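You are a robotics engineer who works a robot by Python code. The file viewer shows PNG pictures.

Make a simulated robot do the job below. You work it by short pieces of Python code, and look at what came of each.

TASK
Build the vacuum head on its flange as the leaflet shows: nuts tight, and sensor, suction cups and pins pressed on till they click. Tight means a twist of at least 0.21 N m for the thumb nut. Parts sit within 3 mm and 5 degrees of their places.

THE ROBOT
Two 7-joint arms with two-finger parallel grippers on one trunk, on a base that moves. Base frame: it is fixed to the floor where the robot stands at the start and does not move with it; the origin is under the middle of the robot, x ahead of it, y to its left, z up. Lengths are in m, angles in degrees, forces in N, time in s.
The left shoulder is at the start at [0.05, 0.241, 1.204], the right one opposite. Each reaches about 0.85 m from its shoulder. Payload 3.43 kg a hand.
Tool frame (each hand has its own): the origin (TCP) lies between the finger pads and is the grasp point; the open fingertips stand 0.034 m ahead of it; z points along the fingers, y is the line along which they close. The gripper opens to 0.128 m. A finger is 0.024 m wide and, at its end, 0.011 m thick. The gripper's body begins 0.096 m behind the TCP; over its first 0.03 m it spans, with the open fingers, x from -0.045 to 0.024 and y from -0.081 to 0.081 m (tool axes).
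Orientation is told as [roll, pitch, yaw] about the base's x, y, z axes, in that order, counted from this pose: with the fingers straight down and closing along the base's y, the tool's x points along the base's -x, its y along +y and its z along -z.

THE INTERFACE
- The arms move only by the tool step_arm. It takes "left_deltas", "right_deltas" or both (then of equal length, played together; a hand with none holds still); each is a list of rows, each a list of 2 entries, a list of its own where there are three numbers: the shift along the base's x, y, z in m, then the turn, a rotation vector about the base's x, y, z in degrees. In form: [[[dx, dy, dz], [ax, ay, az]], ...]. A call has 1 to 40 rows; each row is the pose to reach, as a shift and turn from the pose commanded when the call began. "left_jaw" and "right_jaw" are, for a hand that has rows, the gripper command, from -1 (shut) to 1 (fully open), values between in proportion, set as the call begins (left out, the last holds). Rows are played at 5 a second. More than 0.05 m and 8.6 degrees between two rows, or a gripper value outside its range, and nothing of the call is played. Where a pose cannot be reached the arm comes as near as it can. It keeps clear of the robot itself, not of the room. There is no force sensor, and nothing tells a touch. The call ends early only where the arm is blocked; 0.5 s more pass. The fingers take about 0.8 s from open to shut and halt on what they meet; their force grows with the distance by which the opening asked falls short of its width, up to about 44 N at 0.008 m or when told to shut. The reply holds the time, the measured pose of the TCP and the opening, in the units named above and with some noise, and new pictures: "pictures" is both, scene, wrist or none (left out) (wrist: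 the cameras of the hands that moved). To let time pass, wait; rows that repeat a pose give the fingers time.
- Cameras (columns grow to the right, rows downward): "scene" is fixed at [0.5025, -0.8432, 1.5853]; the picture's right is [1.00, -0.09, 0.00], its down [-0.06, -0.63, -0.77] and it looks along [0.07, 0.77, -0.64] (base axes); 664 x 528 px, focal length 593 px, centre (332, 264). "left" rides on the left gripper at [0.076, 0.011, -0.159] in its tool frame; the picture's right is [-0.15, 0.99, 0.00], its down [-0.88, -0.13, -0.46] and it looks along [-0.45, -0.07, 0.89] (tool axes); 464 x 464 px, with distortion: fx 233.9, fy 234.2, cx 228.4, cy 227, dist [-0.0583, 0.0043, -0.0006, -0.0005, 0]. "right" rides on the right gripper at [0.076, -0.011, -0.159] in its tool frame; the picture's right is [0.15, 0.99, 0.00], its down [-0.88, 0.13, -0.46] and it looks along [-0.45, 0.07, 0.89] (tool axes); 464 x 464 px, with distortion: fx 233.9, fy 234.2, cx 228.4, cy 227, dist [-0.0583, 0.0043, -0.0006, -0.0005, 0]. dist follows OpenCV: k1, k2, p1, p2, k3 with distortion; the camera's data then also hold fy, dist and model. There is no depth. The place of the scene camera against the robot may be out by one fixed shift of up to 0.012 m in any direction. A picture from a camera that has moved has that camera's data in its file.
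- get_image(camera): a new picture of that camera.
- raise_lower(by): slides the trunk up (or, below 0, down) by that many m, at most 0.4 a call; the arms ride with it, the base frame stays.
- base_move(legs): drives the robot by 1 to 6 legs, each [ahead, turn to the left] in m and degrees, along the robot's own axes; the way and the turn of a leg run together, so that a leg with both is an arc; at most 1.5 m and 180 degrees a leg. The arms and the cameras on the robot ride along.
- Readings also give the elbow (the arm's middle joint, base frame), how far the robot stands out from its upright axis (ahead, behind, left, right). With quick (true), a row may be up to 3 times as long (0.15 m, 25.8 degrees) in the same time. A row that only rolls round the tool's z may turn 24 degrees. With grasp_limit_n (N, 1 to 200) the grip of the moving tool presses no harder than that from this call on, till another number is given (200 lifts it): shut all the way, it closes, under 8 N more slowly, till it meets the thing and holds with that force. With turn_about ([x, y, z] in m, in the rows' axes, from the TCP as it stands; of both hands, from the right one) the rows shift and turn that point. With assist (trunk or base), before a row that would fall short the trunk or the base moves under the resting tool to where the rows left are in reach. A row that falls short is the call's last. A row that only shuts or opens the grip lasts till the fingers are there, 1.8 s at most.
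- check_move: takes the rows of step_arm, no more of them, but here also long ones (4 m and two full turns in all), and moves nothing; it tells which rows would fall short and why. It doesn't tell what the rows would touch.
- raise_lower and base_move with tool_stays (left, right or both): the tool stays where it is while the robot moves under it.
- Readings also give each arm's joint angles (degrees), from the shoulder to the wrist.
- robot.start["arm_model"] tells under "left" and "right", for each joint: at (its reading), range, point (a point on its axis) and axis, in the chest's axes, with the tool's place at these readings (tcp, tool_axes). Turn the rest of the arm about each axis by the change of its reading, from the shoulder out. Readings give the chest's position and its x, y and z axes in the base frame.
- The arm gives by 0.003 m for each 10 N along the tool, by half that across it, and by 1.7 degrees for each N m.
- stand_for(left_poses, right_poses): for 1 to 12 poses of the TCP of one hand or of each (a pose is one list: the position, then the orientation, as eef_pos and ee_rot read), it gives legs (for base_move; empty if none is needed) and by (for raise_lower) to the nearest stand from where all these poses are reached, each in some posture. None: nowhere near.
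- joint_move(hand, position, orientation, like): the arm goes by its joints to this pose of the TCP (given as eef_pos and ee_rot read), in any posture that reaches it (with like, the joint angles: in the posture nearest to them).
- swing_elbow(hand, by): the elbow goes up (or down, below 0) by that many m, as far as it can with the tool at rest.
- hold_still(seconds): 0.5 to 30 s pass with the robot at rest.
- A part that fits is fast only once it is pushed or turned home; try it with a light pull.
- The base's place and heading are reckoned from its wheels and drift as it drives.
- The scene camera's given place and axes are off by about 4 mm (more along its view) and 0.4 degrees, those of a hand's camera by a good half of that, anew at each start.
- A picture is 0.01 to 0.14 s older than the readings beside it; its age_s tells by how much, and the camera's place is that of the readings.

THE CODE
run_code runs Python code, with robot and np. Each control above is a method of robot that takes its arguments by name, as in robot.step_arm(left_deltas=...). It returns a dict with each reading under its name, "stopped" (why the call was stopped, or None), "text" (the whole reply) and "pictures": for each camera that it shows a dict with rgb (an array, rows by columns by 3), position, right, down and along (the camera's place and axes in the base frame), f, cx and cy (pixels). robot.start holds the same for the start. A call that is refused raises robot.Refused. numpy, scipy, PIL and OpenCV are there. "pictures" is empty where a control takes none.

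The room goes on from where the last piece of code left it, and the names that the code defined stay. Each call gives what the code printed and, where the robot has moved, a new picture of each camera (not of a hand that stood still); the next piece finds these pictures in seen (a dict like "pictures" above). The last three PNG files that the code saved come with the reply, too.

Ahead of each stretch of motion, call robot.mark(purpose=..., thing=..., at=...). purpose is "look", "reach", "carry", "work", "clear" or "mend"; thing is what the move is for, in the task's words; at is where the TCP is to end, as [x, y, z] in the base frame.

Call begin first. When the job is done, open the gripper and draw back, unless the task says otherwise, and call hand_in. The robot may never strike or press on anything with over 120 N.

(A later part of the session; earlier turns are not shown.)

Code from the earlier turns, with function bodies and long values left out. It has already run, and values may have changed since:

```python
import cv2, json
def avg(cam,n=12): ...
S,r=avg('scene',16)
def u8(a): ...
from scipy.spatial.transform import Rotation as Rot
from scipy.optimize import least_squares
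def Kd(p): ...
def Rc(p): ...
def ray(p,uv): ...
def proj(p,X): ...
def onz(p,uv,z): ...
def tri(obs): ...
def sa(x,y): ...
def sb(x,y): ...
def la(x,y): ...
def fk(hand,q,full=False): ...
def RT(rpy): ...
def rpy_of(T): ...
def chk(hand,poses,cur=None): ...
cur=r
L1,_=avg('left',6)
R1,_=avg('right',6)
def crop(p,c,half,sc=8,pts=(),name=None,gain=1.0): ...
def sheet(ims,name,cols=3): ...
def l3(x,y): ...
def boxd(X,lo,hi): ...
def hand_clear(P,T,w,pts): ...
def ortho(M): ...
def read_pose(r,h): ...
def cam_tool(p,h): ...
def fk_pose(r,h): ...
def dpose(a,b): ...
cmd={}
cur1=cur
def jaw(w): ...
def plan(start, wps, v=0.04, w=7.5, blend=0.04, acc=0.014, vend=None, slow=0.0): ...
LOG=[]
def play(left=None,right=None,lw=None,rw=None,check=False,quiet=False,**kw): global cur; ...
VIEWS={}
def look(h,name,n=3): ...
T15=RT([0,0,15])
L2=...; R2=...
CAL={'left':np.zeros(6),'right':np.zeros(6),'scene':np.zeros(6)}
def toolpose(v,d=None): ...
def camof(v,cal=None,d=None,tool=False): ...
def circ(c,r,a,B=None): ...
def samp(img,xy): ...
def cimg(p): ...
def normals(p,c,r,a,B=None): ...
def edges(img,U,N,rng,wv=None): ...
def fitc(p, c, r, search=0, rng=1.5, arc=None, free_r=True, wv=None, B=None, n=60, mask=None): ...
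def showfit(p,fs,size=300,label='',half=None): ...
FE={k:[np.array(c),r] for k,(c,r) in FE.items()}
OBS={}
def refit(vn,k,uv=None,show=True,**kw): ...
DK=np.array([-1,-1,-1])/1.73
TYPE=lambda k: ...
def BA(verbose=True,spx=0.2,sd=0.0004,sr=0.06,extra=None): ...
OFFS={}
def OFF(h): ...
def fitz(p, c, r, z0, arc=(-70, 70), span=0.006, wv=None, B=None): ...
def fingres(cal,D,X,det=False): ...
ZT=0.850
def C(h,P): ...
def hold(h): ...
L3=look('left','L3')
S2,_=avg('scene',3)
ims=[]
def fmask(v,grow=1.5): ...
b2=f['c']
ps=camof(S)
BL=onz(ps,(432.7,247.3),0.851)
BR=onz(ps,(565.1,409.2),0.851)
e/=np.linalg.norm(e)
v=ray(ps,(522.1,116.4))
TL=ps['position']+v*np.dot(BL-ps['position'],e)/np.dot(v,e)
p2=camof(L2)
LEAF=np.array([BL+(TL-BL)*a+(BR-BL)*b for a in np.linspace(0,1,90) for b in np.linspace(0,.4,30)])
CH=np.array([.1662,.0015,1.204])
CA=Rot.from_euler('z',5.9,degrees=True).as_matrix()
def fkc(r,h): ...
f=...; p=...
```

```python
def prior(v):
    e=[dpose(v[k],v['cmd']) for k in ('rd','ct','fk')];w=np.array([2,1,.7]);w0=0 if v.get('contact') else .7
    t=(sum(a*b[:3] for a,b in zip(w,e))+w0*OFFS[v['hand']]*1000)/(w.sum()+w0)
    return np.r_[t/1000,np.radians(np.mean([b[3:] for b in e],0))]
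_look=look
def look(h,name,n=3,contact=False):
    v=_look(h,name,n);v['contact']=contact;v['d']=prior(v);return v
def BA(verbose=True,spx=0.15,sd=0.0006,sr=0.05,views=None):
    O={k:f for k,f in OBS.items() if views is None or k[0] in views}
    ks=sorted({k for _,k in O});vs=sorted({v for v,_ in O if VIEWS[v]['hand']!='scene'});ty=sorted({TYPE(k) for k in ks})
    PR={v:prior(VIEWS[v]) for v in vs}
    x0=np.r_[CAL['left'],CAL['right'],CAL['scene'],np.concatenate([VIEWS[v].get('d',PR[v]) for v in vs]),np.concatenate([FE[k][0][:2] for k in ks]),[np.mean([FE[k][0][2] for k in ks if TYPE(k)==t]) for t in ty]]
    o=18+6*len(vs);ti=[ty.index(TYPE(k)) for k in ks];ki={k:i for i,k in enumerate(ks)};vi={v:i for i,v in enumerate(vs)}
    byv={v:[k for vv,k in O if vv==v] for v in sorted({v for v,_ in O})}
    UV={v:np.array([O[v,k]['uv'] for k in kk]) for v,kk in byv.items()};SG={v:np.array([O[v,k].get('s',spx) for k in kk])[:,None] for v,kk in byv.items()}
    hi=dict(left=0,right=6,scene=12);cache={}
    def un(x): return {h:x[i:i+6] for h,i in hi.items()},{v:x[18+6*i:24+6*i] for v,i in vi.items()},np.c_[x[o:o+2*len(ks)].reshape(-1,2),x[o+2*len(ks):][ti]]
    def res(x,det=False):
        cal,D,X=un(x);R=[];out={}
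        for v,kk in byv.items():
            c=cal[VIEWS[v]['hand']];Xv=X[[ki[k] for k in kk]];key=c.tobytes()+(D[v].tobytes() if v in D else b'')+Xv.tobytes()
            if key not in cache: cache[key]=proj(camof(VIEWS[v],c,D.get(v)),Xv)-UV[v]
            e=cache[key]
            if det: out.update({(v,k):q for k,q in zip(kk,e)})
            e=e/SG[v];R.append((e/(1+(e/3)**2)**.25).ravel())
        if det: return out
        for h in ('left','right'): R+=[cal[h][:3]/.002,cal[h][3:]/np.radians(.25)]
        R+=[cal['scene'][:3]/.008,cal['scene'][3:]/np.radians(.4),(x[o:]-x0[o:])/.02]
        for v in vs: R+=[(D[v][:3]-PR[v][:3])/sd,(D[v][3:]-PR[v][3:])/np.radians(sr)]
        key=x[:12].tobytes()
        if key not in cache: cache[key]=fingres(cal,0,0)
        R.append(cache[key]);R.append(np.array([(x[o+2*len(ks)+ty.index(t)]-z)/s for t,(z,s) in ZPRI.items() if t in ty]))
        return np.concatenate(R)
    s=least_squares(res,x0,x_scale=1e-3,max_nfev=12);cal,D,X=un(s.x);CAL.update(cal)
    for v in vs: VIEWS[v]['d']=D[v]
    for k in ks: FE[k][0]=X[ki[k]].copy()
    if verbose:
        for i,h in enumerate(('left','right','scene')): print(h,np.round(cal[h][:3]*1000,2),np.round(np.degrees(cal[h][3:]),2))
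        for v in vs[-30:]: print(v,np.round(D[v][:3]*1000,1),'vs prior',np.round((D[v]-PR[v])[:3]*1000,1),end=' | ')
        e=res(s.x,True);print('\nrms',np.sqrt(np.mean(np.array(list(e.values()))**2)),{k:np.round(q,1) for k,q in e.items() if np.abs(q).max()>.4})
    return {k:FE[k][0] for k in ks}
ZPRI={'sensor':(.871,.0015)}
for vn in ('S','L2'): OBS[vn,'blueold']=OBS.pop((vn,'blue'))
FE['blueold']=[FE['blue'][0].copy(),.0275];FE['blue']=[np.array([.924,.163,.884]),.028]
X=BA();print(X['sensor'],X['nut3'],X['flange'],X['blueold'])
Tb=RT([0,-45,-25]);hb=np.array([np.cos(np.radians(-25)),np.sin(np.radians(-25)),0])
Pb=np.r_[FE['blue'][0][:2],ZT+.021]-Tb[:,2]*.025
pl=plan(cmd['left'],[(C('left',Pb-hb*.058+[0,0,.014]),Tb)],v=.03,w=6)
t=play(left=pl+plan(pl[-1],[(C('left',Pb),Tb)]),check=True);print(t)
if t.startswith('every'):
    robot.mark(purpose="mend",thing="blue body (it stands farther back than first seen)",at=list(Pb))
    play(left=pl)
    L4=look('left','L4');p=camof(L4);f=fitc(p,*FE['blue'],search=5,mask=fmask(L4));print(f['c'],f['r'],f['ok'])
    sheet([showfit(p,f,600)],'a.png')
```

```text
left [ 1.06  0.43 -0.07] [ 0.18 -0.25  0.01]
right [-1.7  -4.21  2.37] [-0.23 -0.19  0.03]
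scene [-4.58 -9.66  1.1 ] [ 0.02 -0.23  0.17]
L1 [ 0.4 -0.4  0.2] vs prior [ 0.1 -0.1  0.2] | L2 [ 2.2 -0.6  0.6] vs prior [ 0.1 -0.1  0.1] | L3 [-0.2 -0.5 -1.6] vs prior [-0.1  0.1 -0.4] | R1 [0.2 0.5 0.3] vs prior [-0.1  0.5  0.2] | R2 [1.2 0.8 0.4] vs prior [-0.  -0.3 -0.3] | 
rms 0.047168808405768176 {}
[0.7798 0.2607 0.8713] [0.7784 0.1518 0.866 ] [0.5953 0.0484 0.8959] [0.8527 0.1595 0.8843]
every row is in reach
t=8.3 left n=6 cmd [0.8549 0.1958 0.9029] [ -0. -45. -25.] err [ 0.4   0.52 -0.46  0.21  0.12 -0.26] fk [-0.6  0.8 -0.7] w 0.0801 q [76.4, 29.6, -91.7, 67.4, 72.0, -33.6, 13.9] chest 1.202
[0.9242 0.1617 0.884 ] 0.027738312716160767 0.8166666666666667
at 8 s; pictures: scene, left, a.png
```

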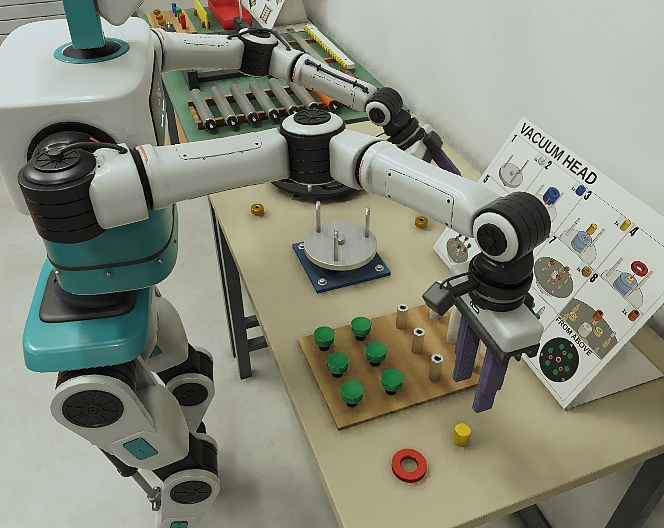

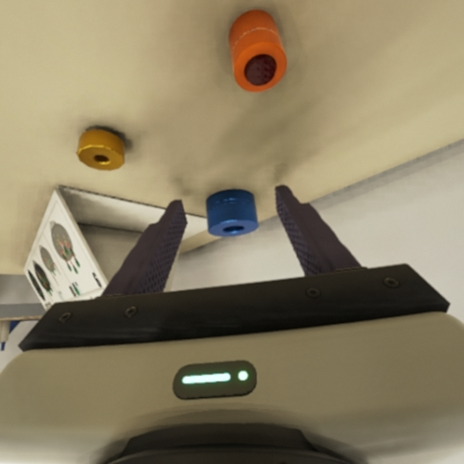

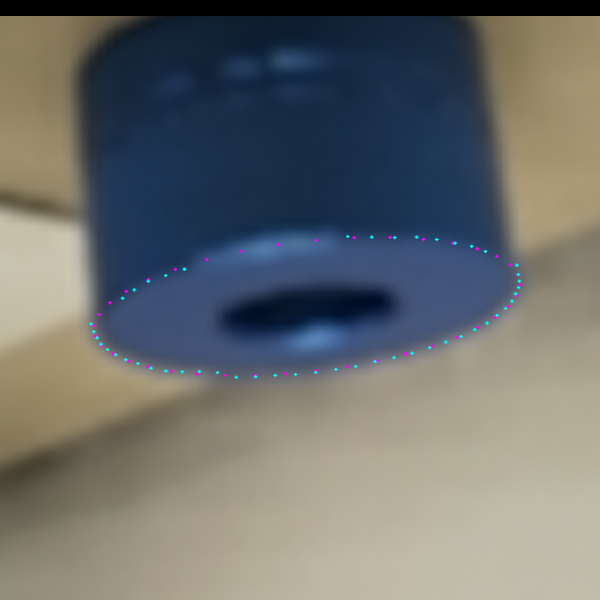

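```python
OBS['L4','blue']=f;FE['blue']=[f['c'].copy(),.028]
ims=[];refit('L4','nut3',search=3);refit('L4','sensor',search=3)
Pb=np.r_[FE['blue'][0][:2],ZT+.021]-Tb[:,2]*.025
robot.mark(purpose="reach",thing="blue body",at=list(Pb))
play(left=plan(cmd['left'],[(C('left',Pb),Tb)],v=.02,vend=.008,slow=.01))
L5=look('left','L5');p=camof(L5);f=fitc(p,*FE['blue'],search=4,mask=fmask(L5));print(f['c'],f['r'],f['ok'])
ims=[showfit(p,f,600)]
if f['ok']>.5 and np.linalg.norm(f['c']-FE['blue'][0])<.006:
    OBS['L5','blue']=f
    play(left=hold('left'),lw=0,grasp_limit_n=35);cur['contact']=1
    L6=look('left','L6',contact=True)
    p4=camof(L6);f4=fitc(p4,*FE['blue'],search=3,mask=fmask(L6));print(f4['c'],f4['r'],f4['ok'])
    ims.append(showfit(p4,f4,600))
sheet(ims,'a.png')
```

```text
t=9.7 left n=5 cmd [0.9076 0.17   0.8889] [  0. -45. -25.] err [ 0.87 -1.06 -0.36  0.19  0.24 -0.33] fk [-0.3 -0.  -1. ] w 0.0801 q [74.1, 14.1, -86.3, 41.5, 83.8, -33.7, -5.6] chest 1.202
[0.9258 0.161  0.884 ] 0.02828881674724769 0.7833333333333333
t=11.2 left n=1 cmd [0.9076 0.17   0.8889] [  0. -45. -25.] err [-0.33  1.24 -0.86  0.02 -0.12 -0.13] fk [-0.9  0.7 -1.5] w 0.0555 q [73.9, 14.6, -86.4, 42.3, 83.3, -33.1, -5.0] chest 1.202
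[0.9247 0.1629 0.884 ] 0.027739950827366716 0.6666666666666666
at 11 s; pictures: scene, left, a.png
```

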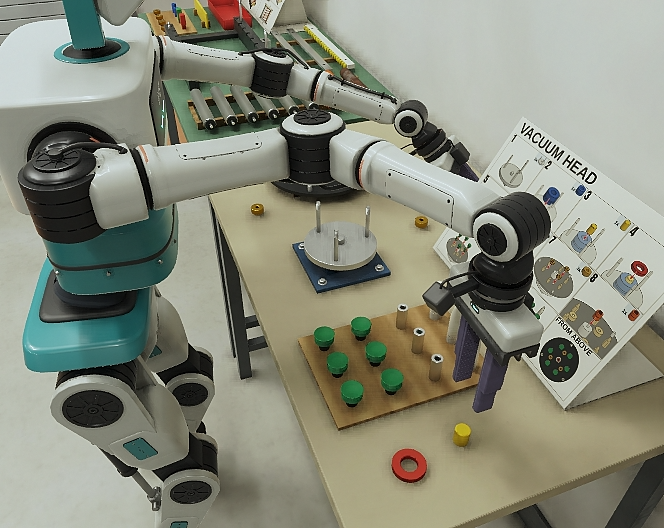

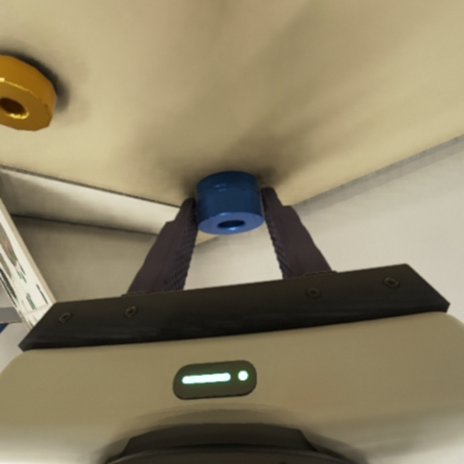

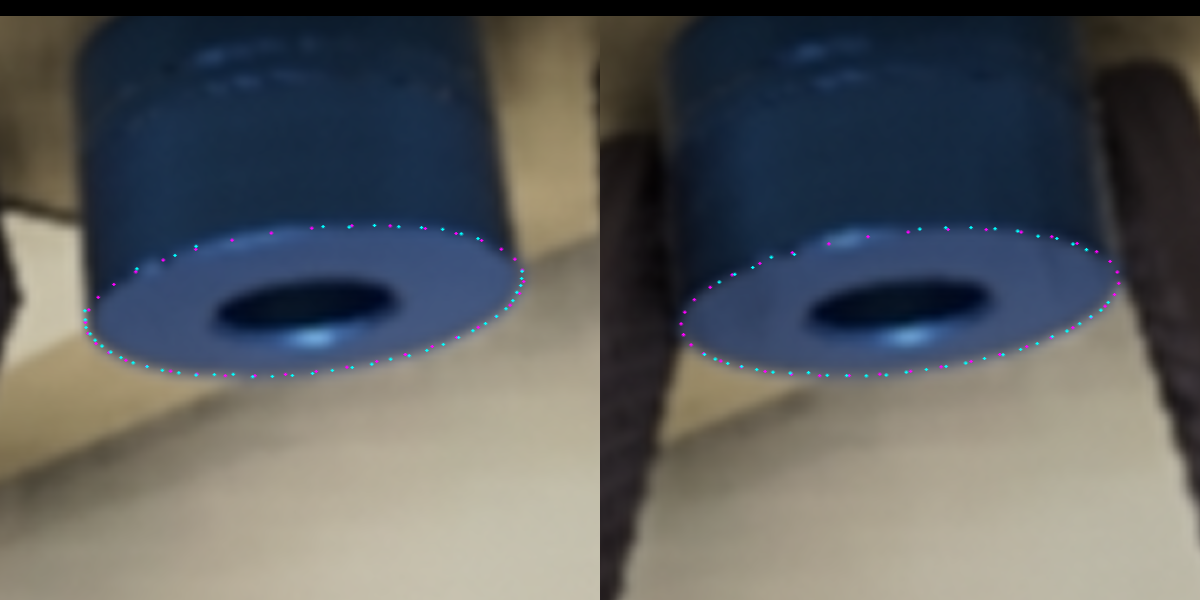

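```python
ims=[];refit('L3','blue',search=3,mask=fmask(L3));OBS['L3','blue']['s']=.3
refit('L5','nut3',search=3) if proj(camof(L5),FE['nut3'][0])[0]>25 else None
ZPRI['blue']=(.8843,.0005)
X=BA();print(X['blue'])
def intool(v,Xw): P,T=toolpose(v);return T.T@(np.asarray(Xw)-P)
Bb=toolpose(L6)[1].T   # world axes in the tool frame at the grasp
pt=camof(L6,tool=True)
for dz in (-.001,0,.001):
    ft=fitc(pt,intool(L6,onz(camof(L6),f4['uv'],.8843+dz)),.028,B=Bb,mask=fmask(L6));print(dz,ft['c'],ft['r'])
ft5=fitc(camof(L5,tool=True),intool(L5,FE['blue'][0]),.028,B=toolpose(L5)[1].T);print('L5',ft5['c'],ft5['r'])
heldtop=fitc(pt,intool(L6,onz(camof(L6),f4['uv'],.8843)),.028,B=Bb,mask=fmask(L6))['c'];heldbot=heldtop-Bb[:,2]*.0343
def pose_for(h,pt_tool,Xw,T): return (C(h,np.array(Xw)-T@pt_tool),T)
Tp=RT([0,-45,-45]);F=FE['flange'][0]
wps=[pose_for('left',heldbot,[.87,.195,.905],Tb),pose_for('left',heldbot,[.69,.125,.985],RT([0,-45,-38])),pose_for('left',heldbot,[F[0],F[1],.985],Tp)]
pl=plan(cmd['left'],wps)
t=play(left=pl+plan(pl[-1],[pose_for('left',heldbot,[F[0],F[1],.896],Tp)]),check=True);print(t)
if t.startswith('every'):
    robot.mark(purpose="carry",thing="blue body",at=list(pose_for('left',heldbot,F,Tp)[0]))
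    play(left=pl);L7=look('left','L7');S3,_=avg('scene',4);S3['hand']='scene'
    sheet([crop(L7,(230,170),110,4),crop(S3,(335,215),73,6)],'a.png')
```

```text
left [1.2  0.41 0.02] [ 0.17 -0.29  0.03]
right [-1.71 -4.22  2.38] [-0.24 -0.19  0.04]
scene [-4.59 -9.65  0.82] [ 0.04 -0.23  0.16]
L1 [ 0.4 -0.5  0.3] vs prior [ 0.1 -0.1  0.3] | L2 [ 2.1 -0.8  0.8] vs prior [ 0.1 -0.3  0.3] | L3 [-0.2 -0.8 -1.3] vs prior [-0.1 -0.2 -0.1] | L4 [ 0.3  0.4 -0.7] vs prior [ 0.2  0.2 -0.1] | L5 [ 0.4  0.  -1. ] vs prior [-0.1  0.2 -0.6] | R1 [0.2 0.5 0.3] vs prior [-0.1  0.5  0.2] | R2 [1.2 0.9 0.4] vs prior [-0.1 -0.3 -0.3] | 
rms 0.05448251948182465 {}
[0.9228 0.1628 0.8845]
-0.001 [-0.012  -0.0001  0.0184] 0.02805289431948888
0 [-0.0106  0.0001  0.0155] 0.027599314571097287
0.001 [-0.0091  0.0003  0.0127] 0.027145621290990234
L5 [-0.0093 -0.0002  0.014 ] 0.02780870344519001
every row is in reach
t=14.4 left n=14 cmd [0.5818 0.0622 1.023 ] [ -0. -45. -45.] err [ 0.57  0.05  1.09  0.05 -0.05  0.07] fk [ 0.5  0.4 -0.1] w 0.0555 q [87.6, 45.1, -90.9, 133.0, 55.5, -55.1, 47.5] chest 1.2047
at 14 s; pictures: scene, left, a.png
```

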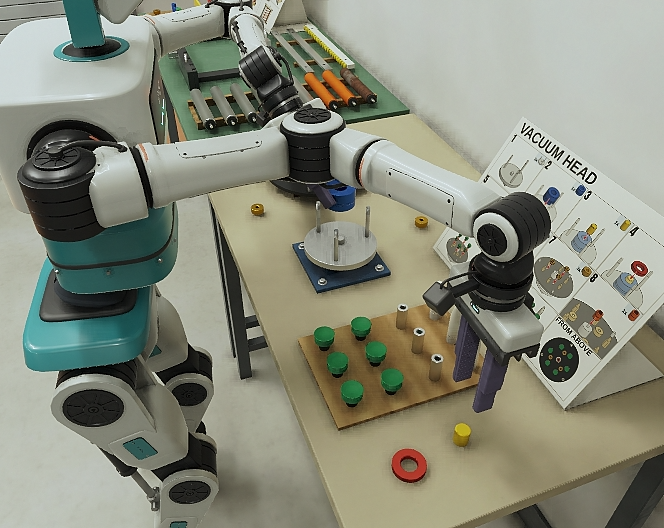

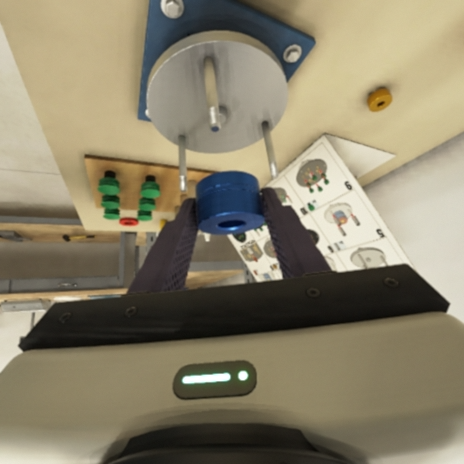

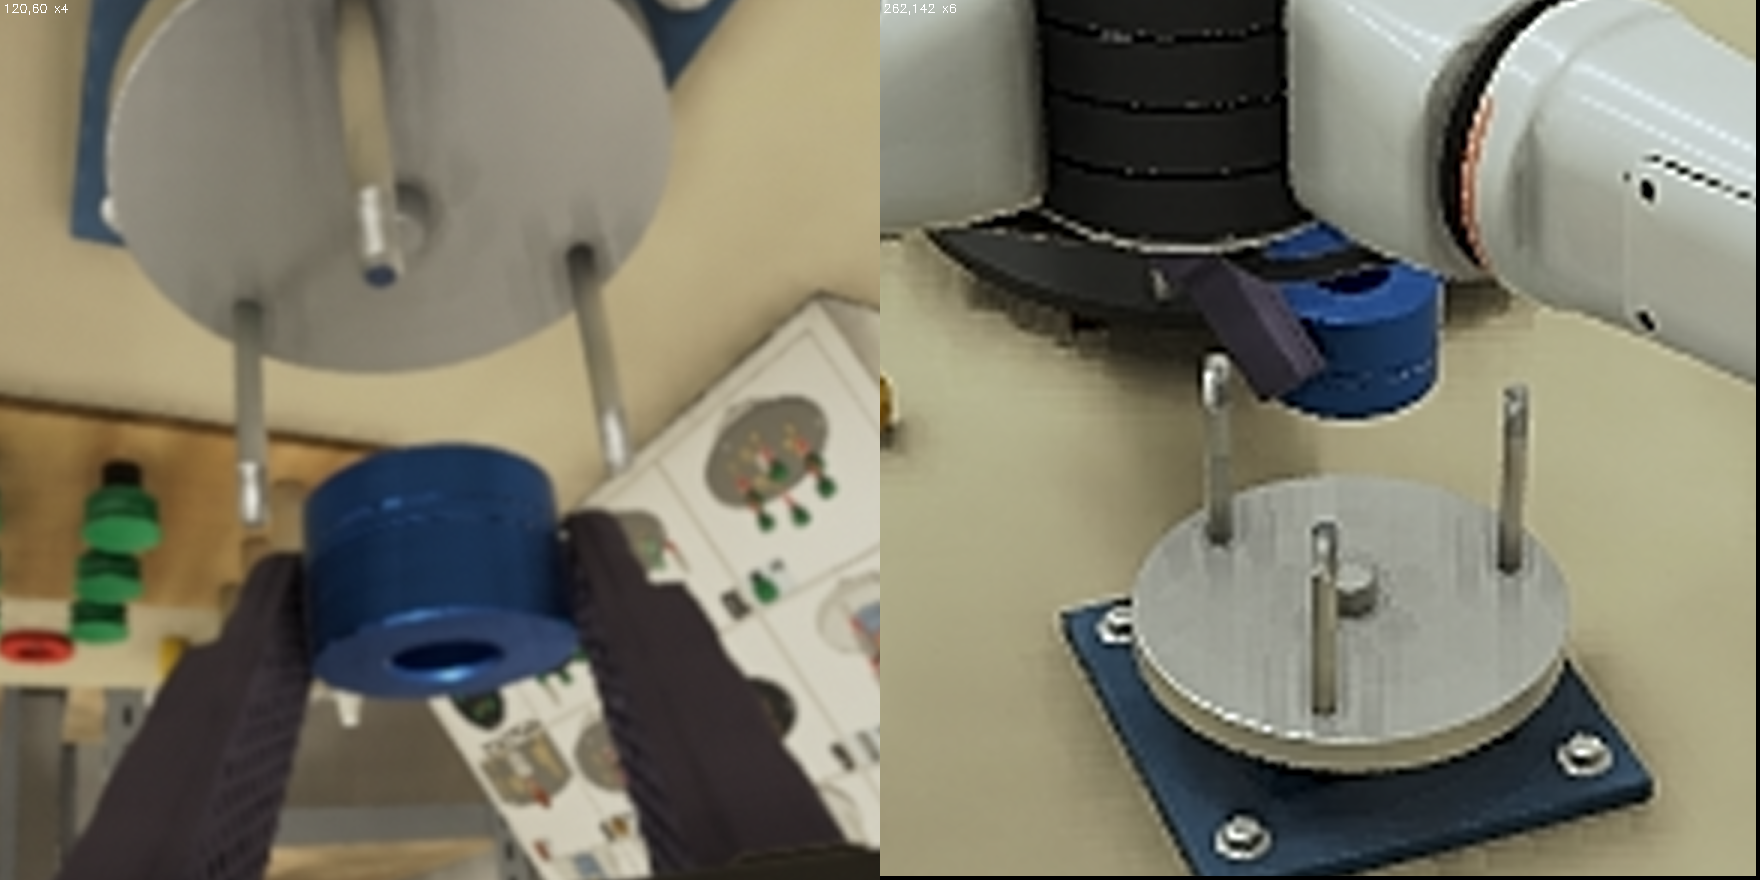

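```python
ims=[];FE['flange'][1]=.07
for k in ('bolt1','bolt2','bolt3','bolt4'): FE[k][1]=.009
refit('L7','flange',search=3,n=120);refit('L7','nut3',search=3);refit('L7','bolt2',search=3,wv=DK);refit('L7','bolt4',search=3,wv=DK)
for k in (('L7','bolt2'),('L7','bolt4'),('L7','nut3')): OBS[k]['s']=.3
X=BA();print(X['flange'],OBS['L7','flange']['r'])
pt=camof(L7,tool=True);ft=fitc(pt,heldtop,.028,B=Bb,mask=fmask(L7));print('top',ft['c'],ft['r'],ft['uv'],f4['uv'])
# two-camera fit of the held body
P7,T7=toolpose(L7);ps=camof(S3)
top=P7+T7@heldtop;fs1=fitc(ps,top-[0,0,.0343],.028,arc=(-40,80),free_r=False,search=2);fs2=fitc(ps,top,.028,arc=(-40,110),free_r=False,search=2)
print('pred top',top,'scene bot',fs1['c'],'scene top',fs2['c'])
Xt,e=tri([(ps,fs2['uv']),(camof(L7),ft['uv'])]);print('tri top',Xt,e,intool(L7,Xt))
ims+= [showfit(ps,[fs1,fs2],400),showfit(pt,ft,400)];sheet(ims,'a.png',3)
```

```text
left [ 1.2   0.3  -0.24] [ 0.15 -0.26  0.04]
right [-1.77 -4.22  2.37] [-0.25 -0.18  0.04]
scene [-4.34 -9.39  0.3 ] [ 0.06 -0.21  0.15]
L1 [ 0.7 -0.6  0.4] vs prior [ 0.4 -0.2  0.4] | L2 [ 2.2 -0.9  0.9] vs prior [ 0.2 -0.4  0.4] | L3 [-0.1 -0.8 -1.3] vs prior [-0.1 -0.2 -0.1] | L4 [ 0.4  0.5 -0.6] vs prior [ 0.3  0.2 -0.1] | L5 [ 0.4  0.1 -0.9] vs prior [-0.   0.3 -0.5] | L7 [-0.5  0.2  0.2] vs prior [-0.8 -0.  -0.4] | R1 [0.3 0.6 0.3] vs prior [0.1 0.6 0.3] | R2 [1.2 0.9 0.4] vs prior [-0.1 -0.3 -0.2] | 
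rms 0.06264050309101575 {}
[0.5957 0.0482 0.8966] 0.07057222000991438
top [-0.0099  0.0017  0.0149] 0.029244104806017773 [232.8568 223.977 ] [230.9378 224.6031]
pred top [0.5945 0.0494 1.0197] scene bot [0.5938 0.0505 0.9854] scene top [0.5939 0.0497 1.0197]
tri top [0.5944 0.0511 1.0193] [array([ 0.2, -0.3]), array([-0.6, -0.5])] [-0.0094  0.0013  0.0149]
at 14 s; pictures: a.png
```

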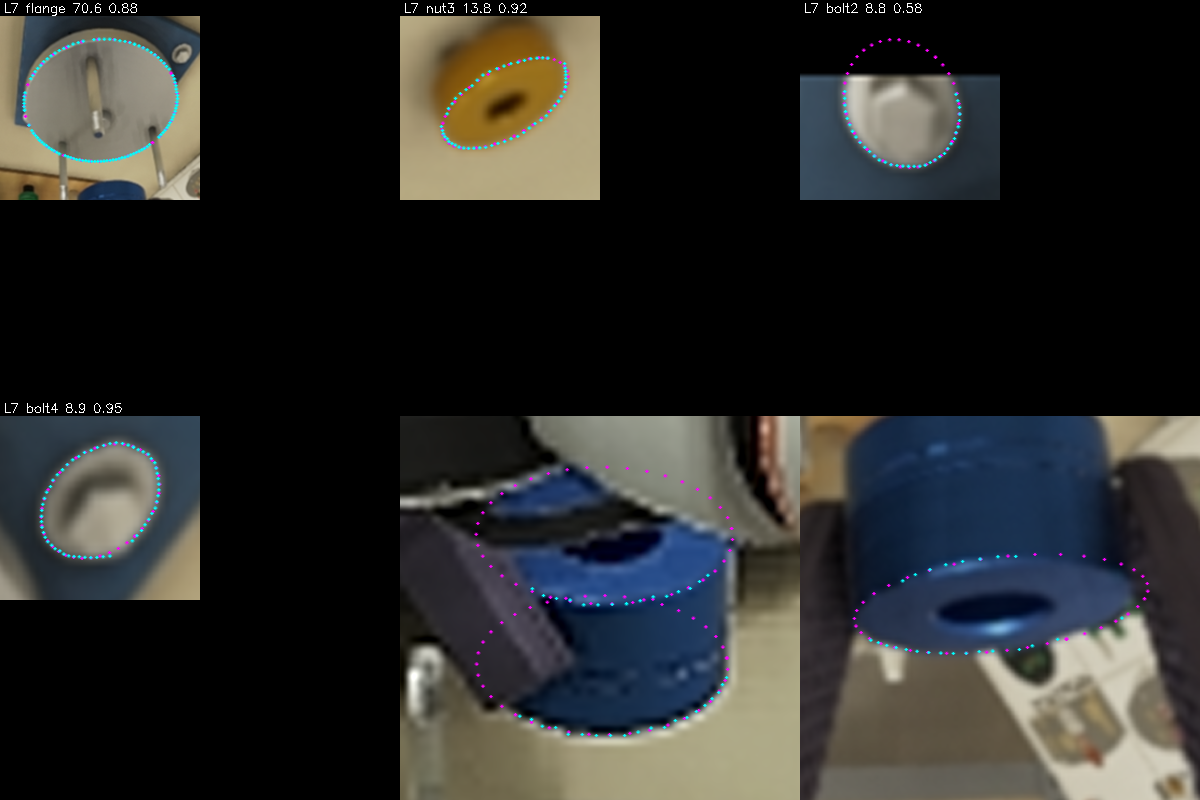

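```python
F=FE['flange'][0]
def shift(h,d,**k): return plan(cmd[h],[(cmd[h][0]+np.array(d),cmd[h][1])],**k)
play(left=shift('left',np.r_[F[:2],.913]-[.5941,.0499,.9854],v=.025))
L8=look('left','L8');S4,_=avg('scene',4);S4['hand']='scene';ps=camof(S4)
ims=[];refit('L8','flange',search=2,n=120,arc=(-110,110),free_r=False,mask=fmask(L8));refit('L8','bolt2',search=3,wv=DK);refit('L8','bolt4',search=3,wv=DK);refit('L8','nut3',search=3)
for k in ('bolt2','bolt4','nut3','flange'): OBS['L8',k]['s']=.3
X=BA(False);print(L8['d']*1000,X['flange'])
P8,T8=toolpose(L8);top=P8+T8@heldtop
pt=camof(L8,tool=True);ft=fitc(pt,heldtop,.028,B=Bb,mask=fmask(L8),free_r=False);print('top',ft['c'],heldtop)
fs1=fitc(ps,top-[0,0,.0343],.028,arc=(-10,80),free_r=False,search=1);fs2=fitc(ps,top,.028,arc=(0,220),free_r=False,search=2,wv=[1,1,0])
print('pred top',top,'scene bot',fs1['c'],'scene top',fs2['c'],tri([(ps,fs2['uv']),(camof(L8),ft['uv'])]))
ims=[showfit(ps,[fs1,fs2],500),showfit(pt,ft,500),showfit(camof(L8),OBS['L8','flange'],500)];sheet(ims,'a.png',3)
```

```text
t=15.8 left n=5 cmd [0.5834 0.0605 0.9506] [ -0. -45. -45.] err [-0.83 -1.86 -1.21  0.05 -0.05  0.07] fk [-0.7 -1.1 -1.2] w 0.0555 q [76.4, 43.9, -95.2, 129.9, 40.5, -51.2, 49.2] chest 1.2047
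[-0.5032 -0.9328 -1.0888  1.0158 -1.0753  1.3213] [0.5957 0.0483 0.8967]
top [-0.01  -0.     0.015] [-0.0106  0.0001  0.0155]
pred top [0.5961 0.0466 0.946 ] scene bot [0.5956 0.0489 0.9117] scene top [0.6011 0.056  0.946 ] (array([0.5979, 0.0484, 0.9483]), [array([-1.3,  1.4]), array([3.6, 2.4])])
at 16 s; pictures: scene, left, a.png
```

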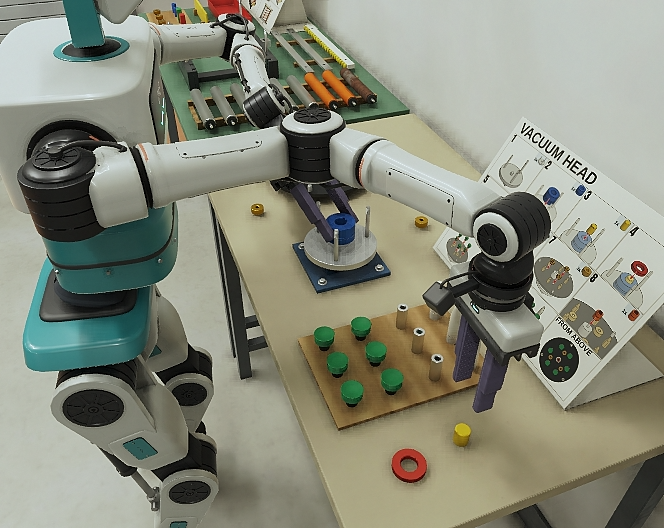

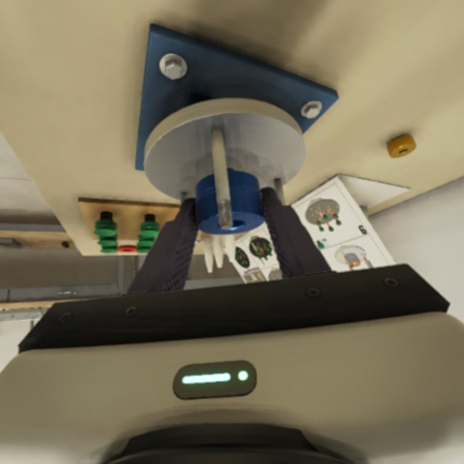

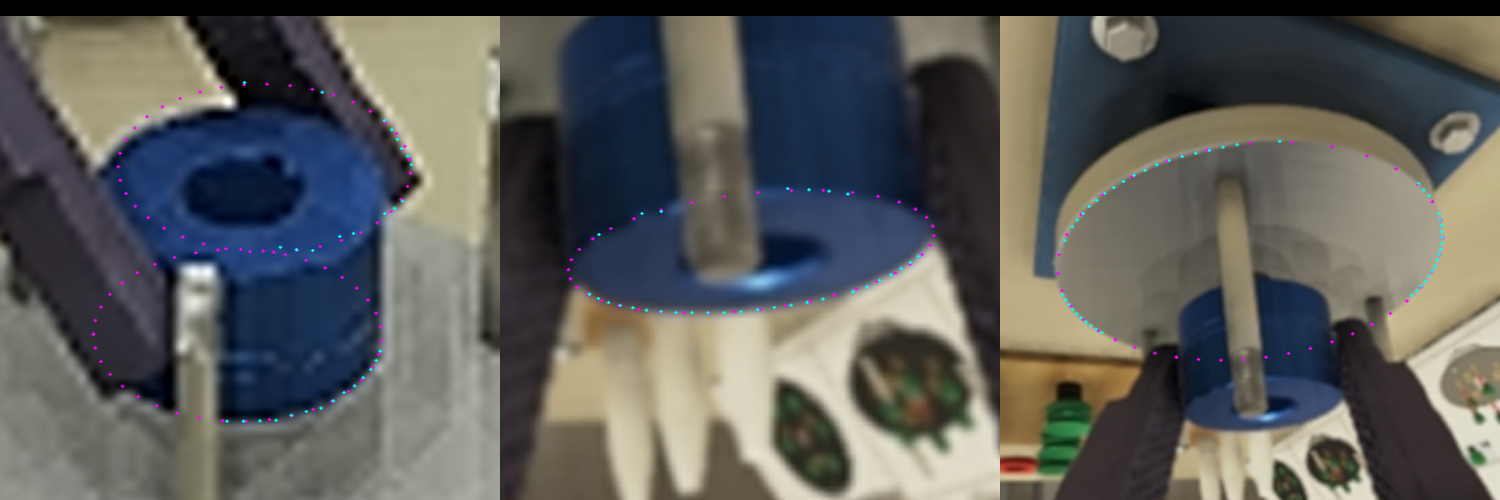

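```python
fs2=fitc(ps,top,.011,search=2,wv=[.3,.5,1]);fs3=fitc(ps,top,.028,search=1,wv=[0,-.3,-1],arc=[(0,70),(110,230)])
print(fs2['c'],fs2['r'],fs3['c'],fs3['r'])
for q in (fs2,fs3): print(tri([(ps,q['uv']),(camof(L8),ft['uv'])]))
ff=fitc(ps,FE['flange'][0],.07,wv=[0,-.3,-1.]);print(ff['c'],FE['flange'][0])
sheet([showfit(ps,[fs2,fs3],500)],'a.png')
```

```text
[0.596  0.0478 0.946 ] 0.011409190107125726 [0.596  0.0486 0.946 ] 0.02781268220354216
(array([0.5957, 0.0471, 0.9462]), [array([-0.1,  0.1]), array([0.3, 0.2])])
(array([0.5956, 0.0474, 0.9464]), [array([-0.2,  0.2]), array([0.5, 0.3])])
[0.5951 0.0475 0.8967] [0.5957 0.0483 0.8967]
at 16 s; pictures: a.png
```

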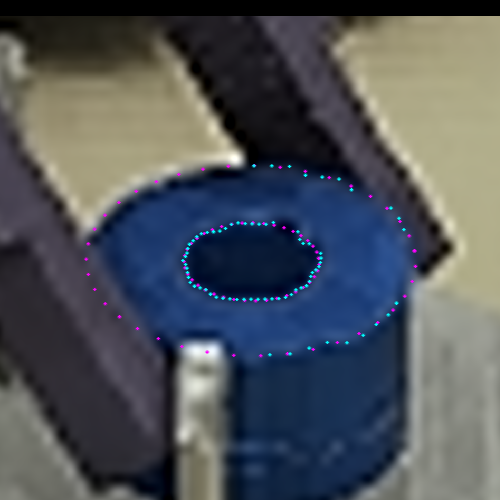

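```python
play(left=shift('left',[-.0001,.0007,-.016],v=.005));cur['contact']=1
L9=look('left','L9',contact=True);S5,_=avg('scene',4);S5['hand']='scene';ps=camof(S5)
ft=fitc(camof(L9,tool=True),heldtop,.028,B=Bb,mask=fmask(L9),free_r=False);print('in hand',ft['c'])
top=np.r_[F[:2],.931];fs2=fitc(ps,top,.0114,search=2,wv=[.3,.5,1]);print(fs2['c'],tri([(ps,fs2['uv']),(camof(L9),ft['uv'])]))
sheet([showfit(ps,[fs2],600,half=30),showfit(camof(L9,tool=True),ft,600,half=60)],'a.png')
```

```text
t=16.9 left n=4 cmd [0.5833 0.0612 0.9346] [ -0. -45. -45.] err [ 1.37 -0.96 -0.31 -0.23 -0.33 -0.03] fk [ 1.  -1.1  0.6] w 0.0555 q [74.1, 43.9, -95.8, 128.7, 37.7, -49.8, 49.2] chest 1.2048
in hand [-0.0102 -0.0001  0.0152]
[0.5978 0.0491 0.931 ] (array([0.5973, 0.0477, 0.9316]), [array([-0.2,  0.2]), array([0.5, 0.3])])
at 17 s; pictures: scene, left, a.png
```

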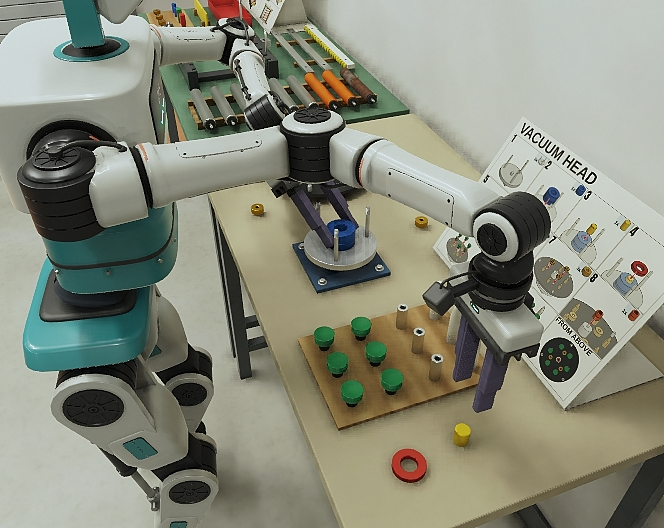

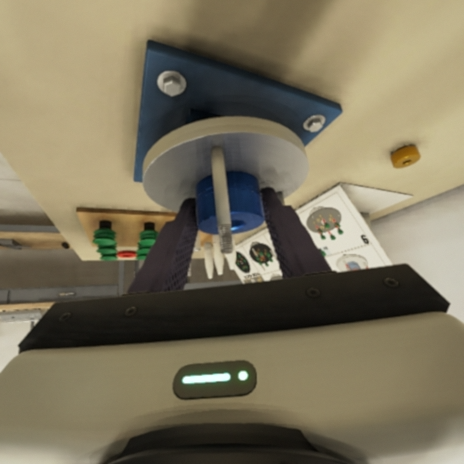

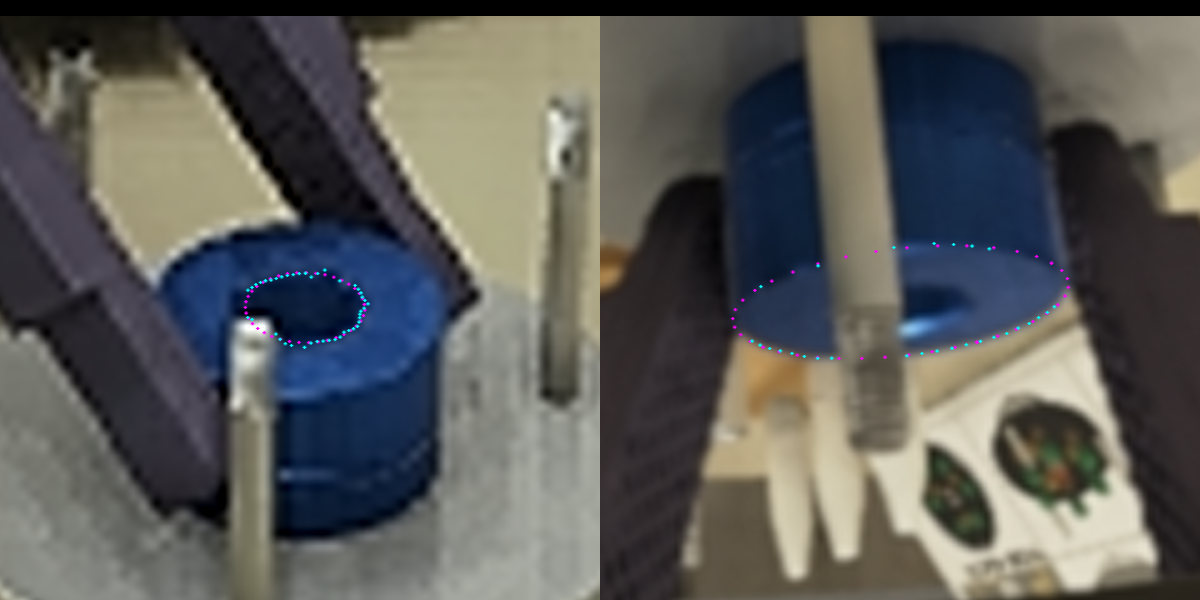

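```python
print({k:FE[k][0] for k in ('yellow','red','plate','boss','sp1')})
robot.mark(purpose="clear",thing="blue body",at=[.56,.37,1.02])
play(left=hold('left'),lw=.072,quiet=True)
P0=cmd['left'][0];Pl=FE['plate'][0]
pl=plan(cmd['left'],[(P0+[-.02,.02,.085],Tp),([.57,.22,1.05],RT([0,-20,-25])),(C('left',[Pl[0],Pl[1],1.02]),RT([0,0,0]))])
Y=FE['yellow'][0];pr=plan(cmd['right'],[(C('right',[Y[0],Y[1],Y[2]-.008+.034]),T15)],v=.02,vend=.008,slow=.02)
pr=hold('right')*(len(pl)-len(pr))+pr
t=play(pl,pr,check=True);print(t)
if t.startswith('every'):
    play(pl,pr,lw=.06)
    L10=look('left','L10');R3=look('right','R3');S6,_=avg('scene',4);S6['hand']='scene'
    ims=[];f=refit('R3','yellow',search=4,mask=fmask(R3));print(f['c'],f['r'],intool(R3,f['c']));refit('R3','red',search=4)
    ps=camof(S6);fs=fitc(ps,top,.028,search=2,wv=[0,-.3,-1]);print('blue',fs['c'],fs['r']);ims.append(showfit(ps,fs,300,half=25))
    sheet(ims,'a.png');crop(L10,(232,165),165,4,name='b.png')
```

```text
{'yellow': array([ 0.7275, -0.3736,  0.8769]), 'red': array([ 0.6462, -0.4083,  0.8578]), 'plate': array([0.5792, 0.3858, 0.8746]), 'boss': array([0.5794, 0.3864, 0.9003]), 'sp1': array([ 0.6814, -0.1464,  0.9026])}
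every row is in reach
t=20.9 left n=14 cmd [0.5787 0.3866 1.0202] [0. 0. 0.] err [ 0.32  0.12 -1.19 -0.2  -0.1  -0.  ] fk [-0.7  0.  -0.5] w 0.0606 q [100.6, 64.0, -94.1, 102.1, 95.7, -94.2, 32.3] chest 1.2041
t=20.9 right n=14 cmd [ 0.7271 -0.3742  0.9024] [ 0.  0. 15.] err [ 1.51 -0.73 -0.29 -0.    0.   -0.3 ] fk [0.3 0.2 0.6] w 0.0421 q [82.1, -14.6, 90.0, 74.1, 96.8, 86.1, 111.3] chest 1.2041
[ 0.7274 -0.3741  0.8769] 0.01065018698602006 [0.0004 0.0008 0.0256]
blue [0.5931 0.0493 0.931 ] 0.0280417894049692
at 21 s; pictures: scene, right, left, a.png, b.png
```

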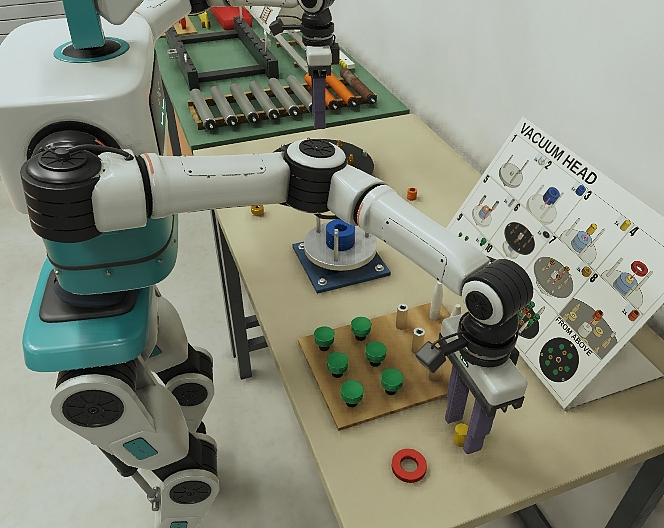

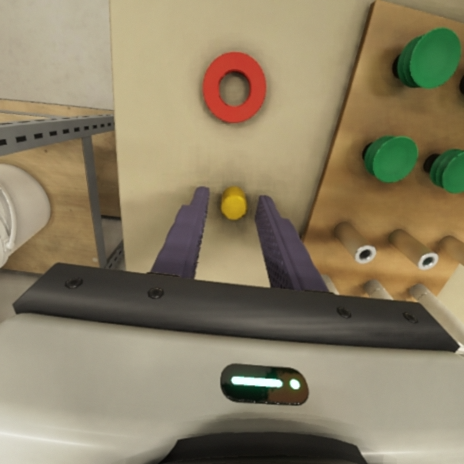

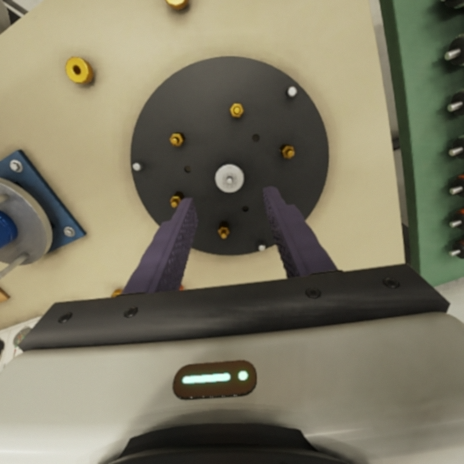

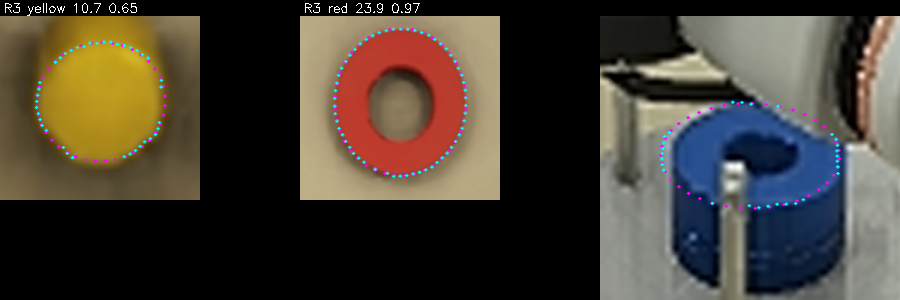

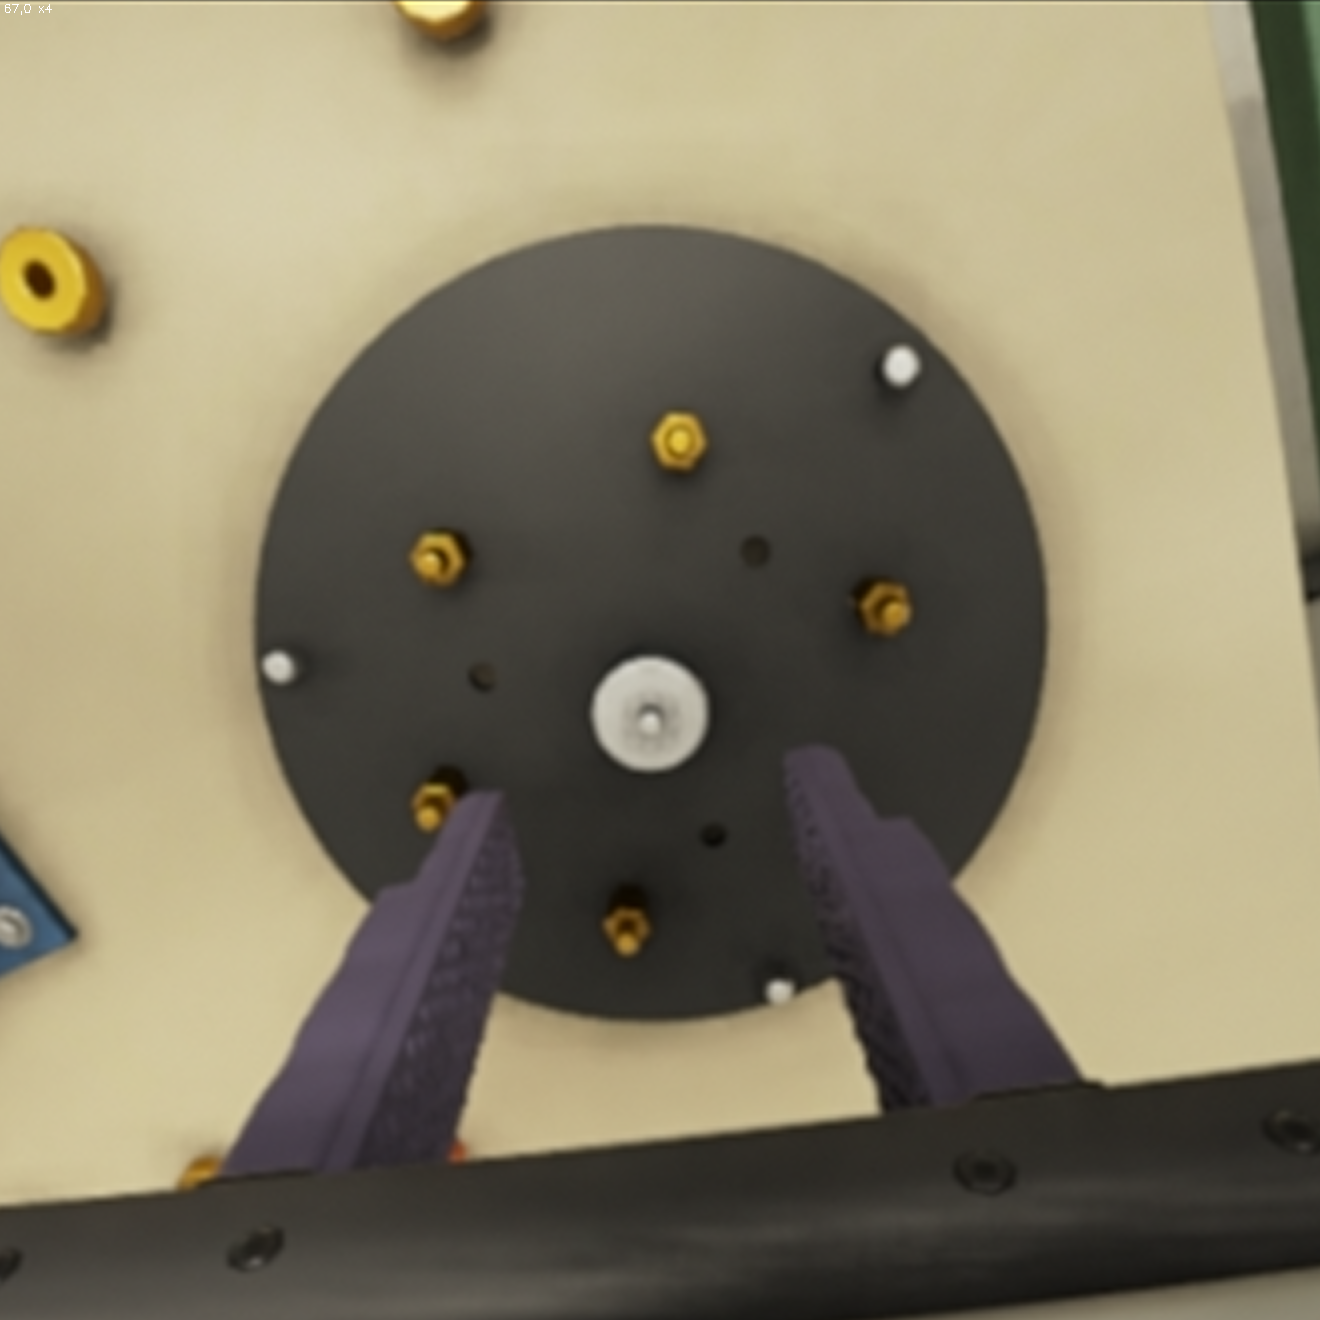

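```python
ims=[]
for k in ('cupC','cupF','sp3','sp2'): refit('R3',k,search=3,wv=np.array([0,-.3,-1.]) if k[:2]=='sp' else None)
FE['plate'][1]=.13
refit('L10','plate',search=3,n=120,mask=fmask(L10));refit('L10','boss',search=3);refit('L10','nut2',search=3,arc=(90,270),free_r=False);OBS['L10','nut2']['s']=.4
refit('L10','bolt2',search=3,wv=DK);refit('L10','bolt4',search=3,wv=DK);OBS['R3','yellow']['s']=.3
for k in ('bolt2','bolt4'): OBS['L10',k]['s']=.3
X=BA();print(FE['yellow'],FE['flange'],FE['plate'],FE['red'])
robot.mark(purpose="reach",thing="yellow insert",at=list(cmd['right'][0]))
play(right=hold('right'),rw=0,grasp_limit_n=15);cur['contact']=1
R4=look('right','R4',contact=True)
BT=np.diag([-1.,1,-1])
def heldfit(v,c,r,**k): return fitc(camof(v,tool=True),c,r,B=BT,mask=fmask(v,1),**k)
ytop=intool(R3,FE['yellow'][0]);fy=heldfit(R4,ytop,.0106,search=2,free_r=False,wv=[-.5,-.4,1]);print(ytop,fy['c'],fy['ok'])
if .018<cur['right_gripper_width']<.024:
    ybot=fy['c']+[0,0,.0268];F=FE['flange'][0];P0=cmd['right'][0]
    Ph=pose_for('right',ybot,[F[0],F[1],.958],T15)[0]
    robot.mark(purpose="carry",thing="yellow insert",at=list(Ph-[0,0,.045]))
    pr=plan(cmd['right'],[([P0[0]-.01,P0[1]+.02,1.02],T15),([Ph[0],Ph[1],1.05],T15),(Ph,T15)])
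    t=play(right=pr,check=True);print(t)
    if t.startswith('every'):
        play(right=pr);R5=look('right','R5')
        p=camof(R5);fb=fitc(p,[F[0],F[1],.931],.028,search=3,mask=fmask(R5));print(fb['c'],fb['r'],fb['ok'])
        ims=[showfit(camof(R4,tool=True),fy,450),showfit(p,fb,450),crop(R5,(232,185),90,5)]
sheet(ims,'a.png',3)
```

```text
left [ 1.12  0.2  -0.47] [ 0.13 -0.22  0.03]
right [-1.89 -4.21  2.22] [-0.25 -0.13  0.04]
scene [-4.17 -9.75  0.99] [ 0.05 -0.18  0.14]
L1 [ 0.7 -0.5  0.6] vs prior [ 0.5 -0.1  0.6] | L10 [ 0.2 -0.1 -0.6] vs prior [ 0.1 -0.1  0. ] | L2 [ 2.2 -1.   1. ] vs prior [ 0.1 -0.4  0.5] | L3 [-0.1 -0.8 -1.3] vs prior [-0.1 -0.2 -0.2] | L4 [ 0.4  0.5 -0.6] vs prior [ 0.3  0.2 -0.1] | L5 [ 0.4  0.1 -1. ] vs prior [-0.1  0.3 -0.6] | L7 [-0.3 -0.   0.1] vs prior [-0.7 -0.2 -0.5] | L8 [-0.5 -1.  -1.2] vs prior [-0.2  0.2 -0.2] | R1 [0.3 0.5 0.4] vs prior [0.  0.5 0.3] | R2 [1.1 0.7 0.4] vs prior [-0.1 -0.4 -0.2] | R3 [ 1.  -0.2  0.2] vs prior [0.  0.4 0. ] | 
rms 0.0879751826107025 {('L8', 'flange'): array([-0.4, -0.3])}
[array([ 0.7275, -0.3737,  0.8768]), 0.011] [array([0.5956, 0.0483, 0.8968]), 0.07] [array([0.5793, 0.3864, 0.8741]), 0.13] [array([ 0.646 , -0.4085,  0.8578]), 0.024]
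t=22.9 right n=1 cmd [ 0.7271 -0.3742  0.9024] [ 0.  0. 15.] err [ 0.91  2.17 -0.19 -0.    0.   -0.3 ] fk [0.5 0.3 0.5] w 0.021 q [82.1, -14.7, 90.0, 74.2, 96.8, 86.0, 111.3] chest 1.2041
[0.0004 0.0007 0.0258] [-0.0002 -0.0003  0.0258] 0.3
right hand would fall short: row 7, 8, 9, 10, 11, 12, 13, 14, 15, 16, 17, 18 (row 7: the arm would meet the robot's body; short by 0.009 m and 0.0 degrees; another posture of the arm reaches the last pose; with assist the robot looks for a place from which the rows are in reach)
at 23 s; pictures: scene, right, a.png
```

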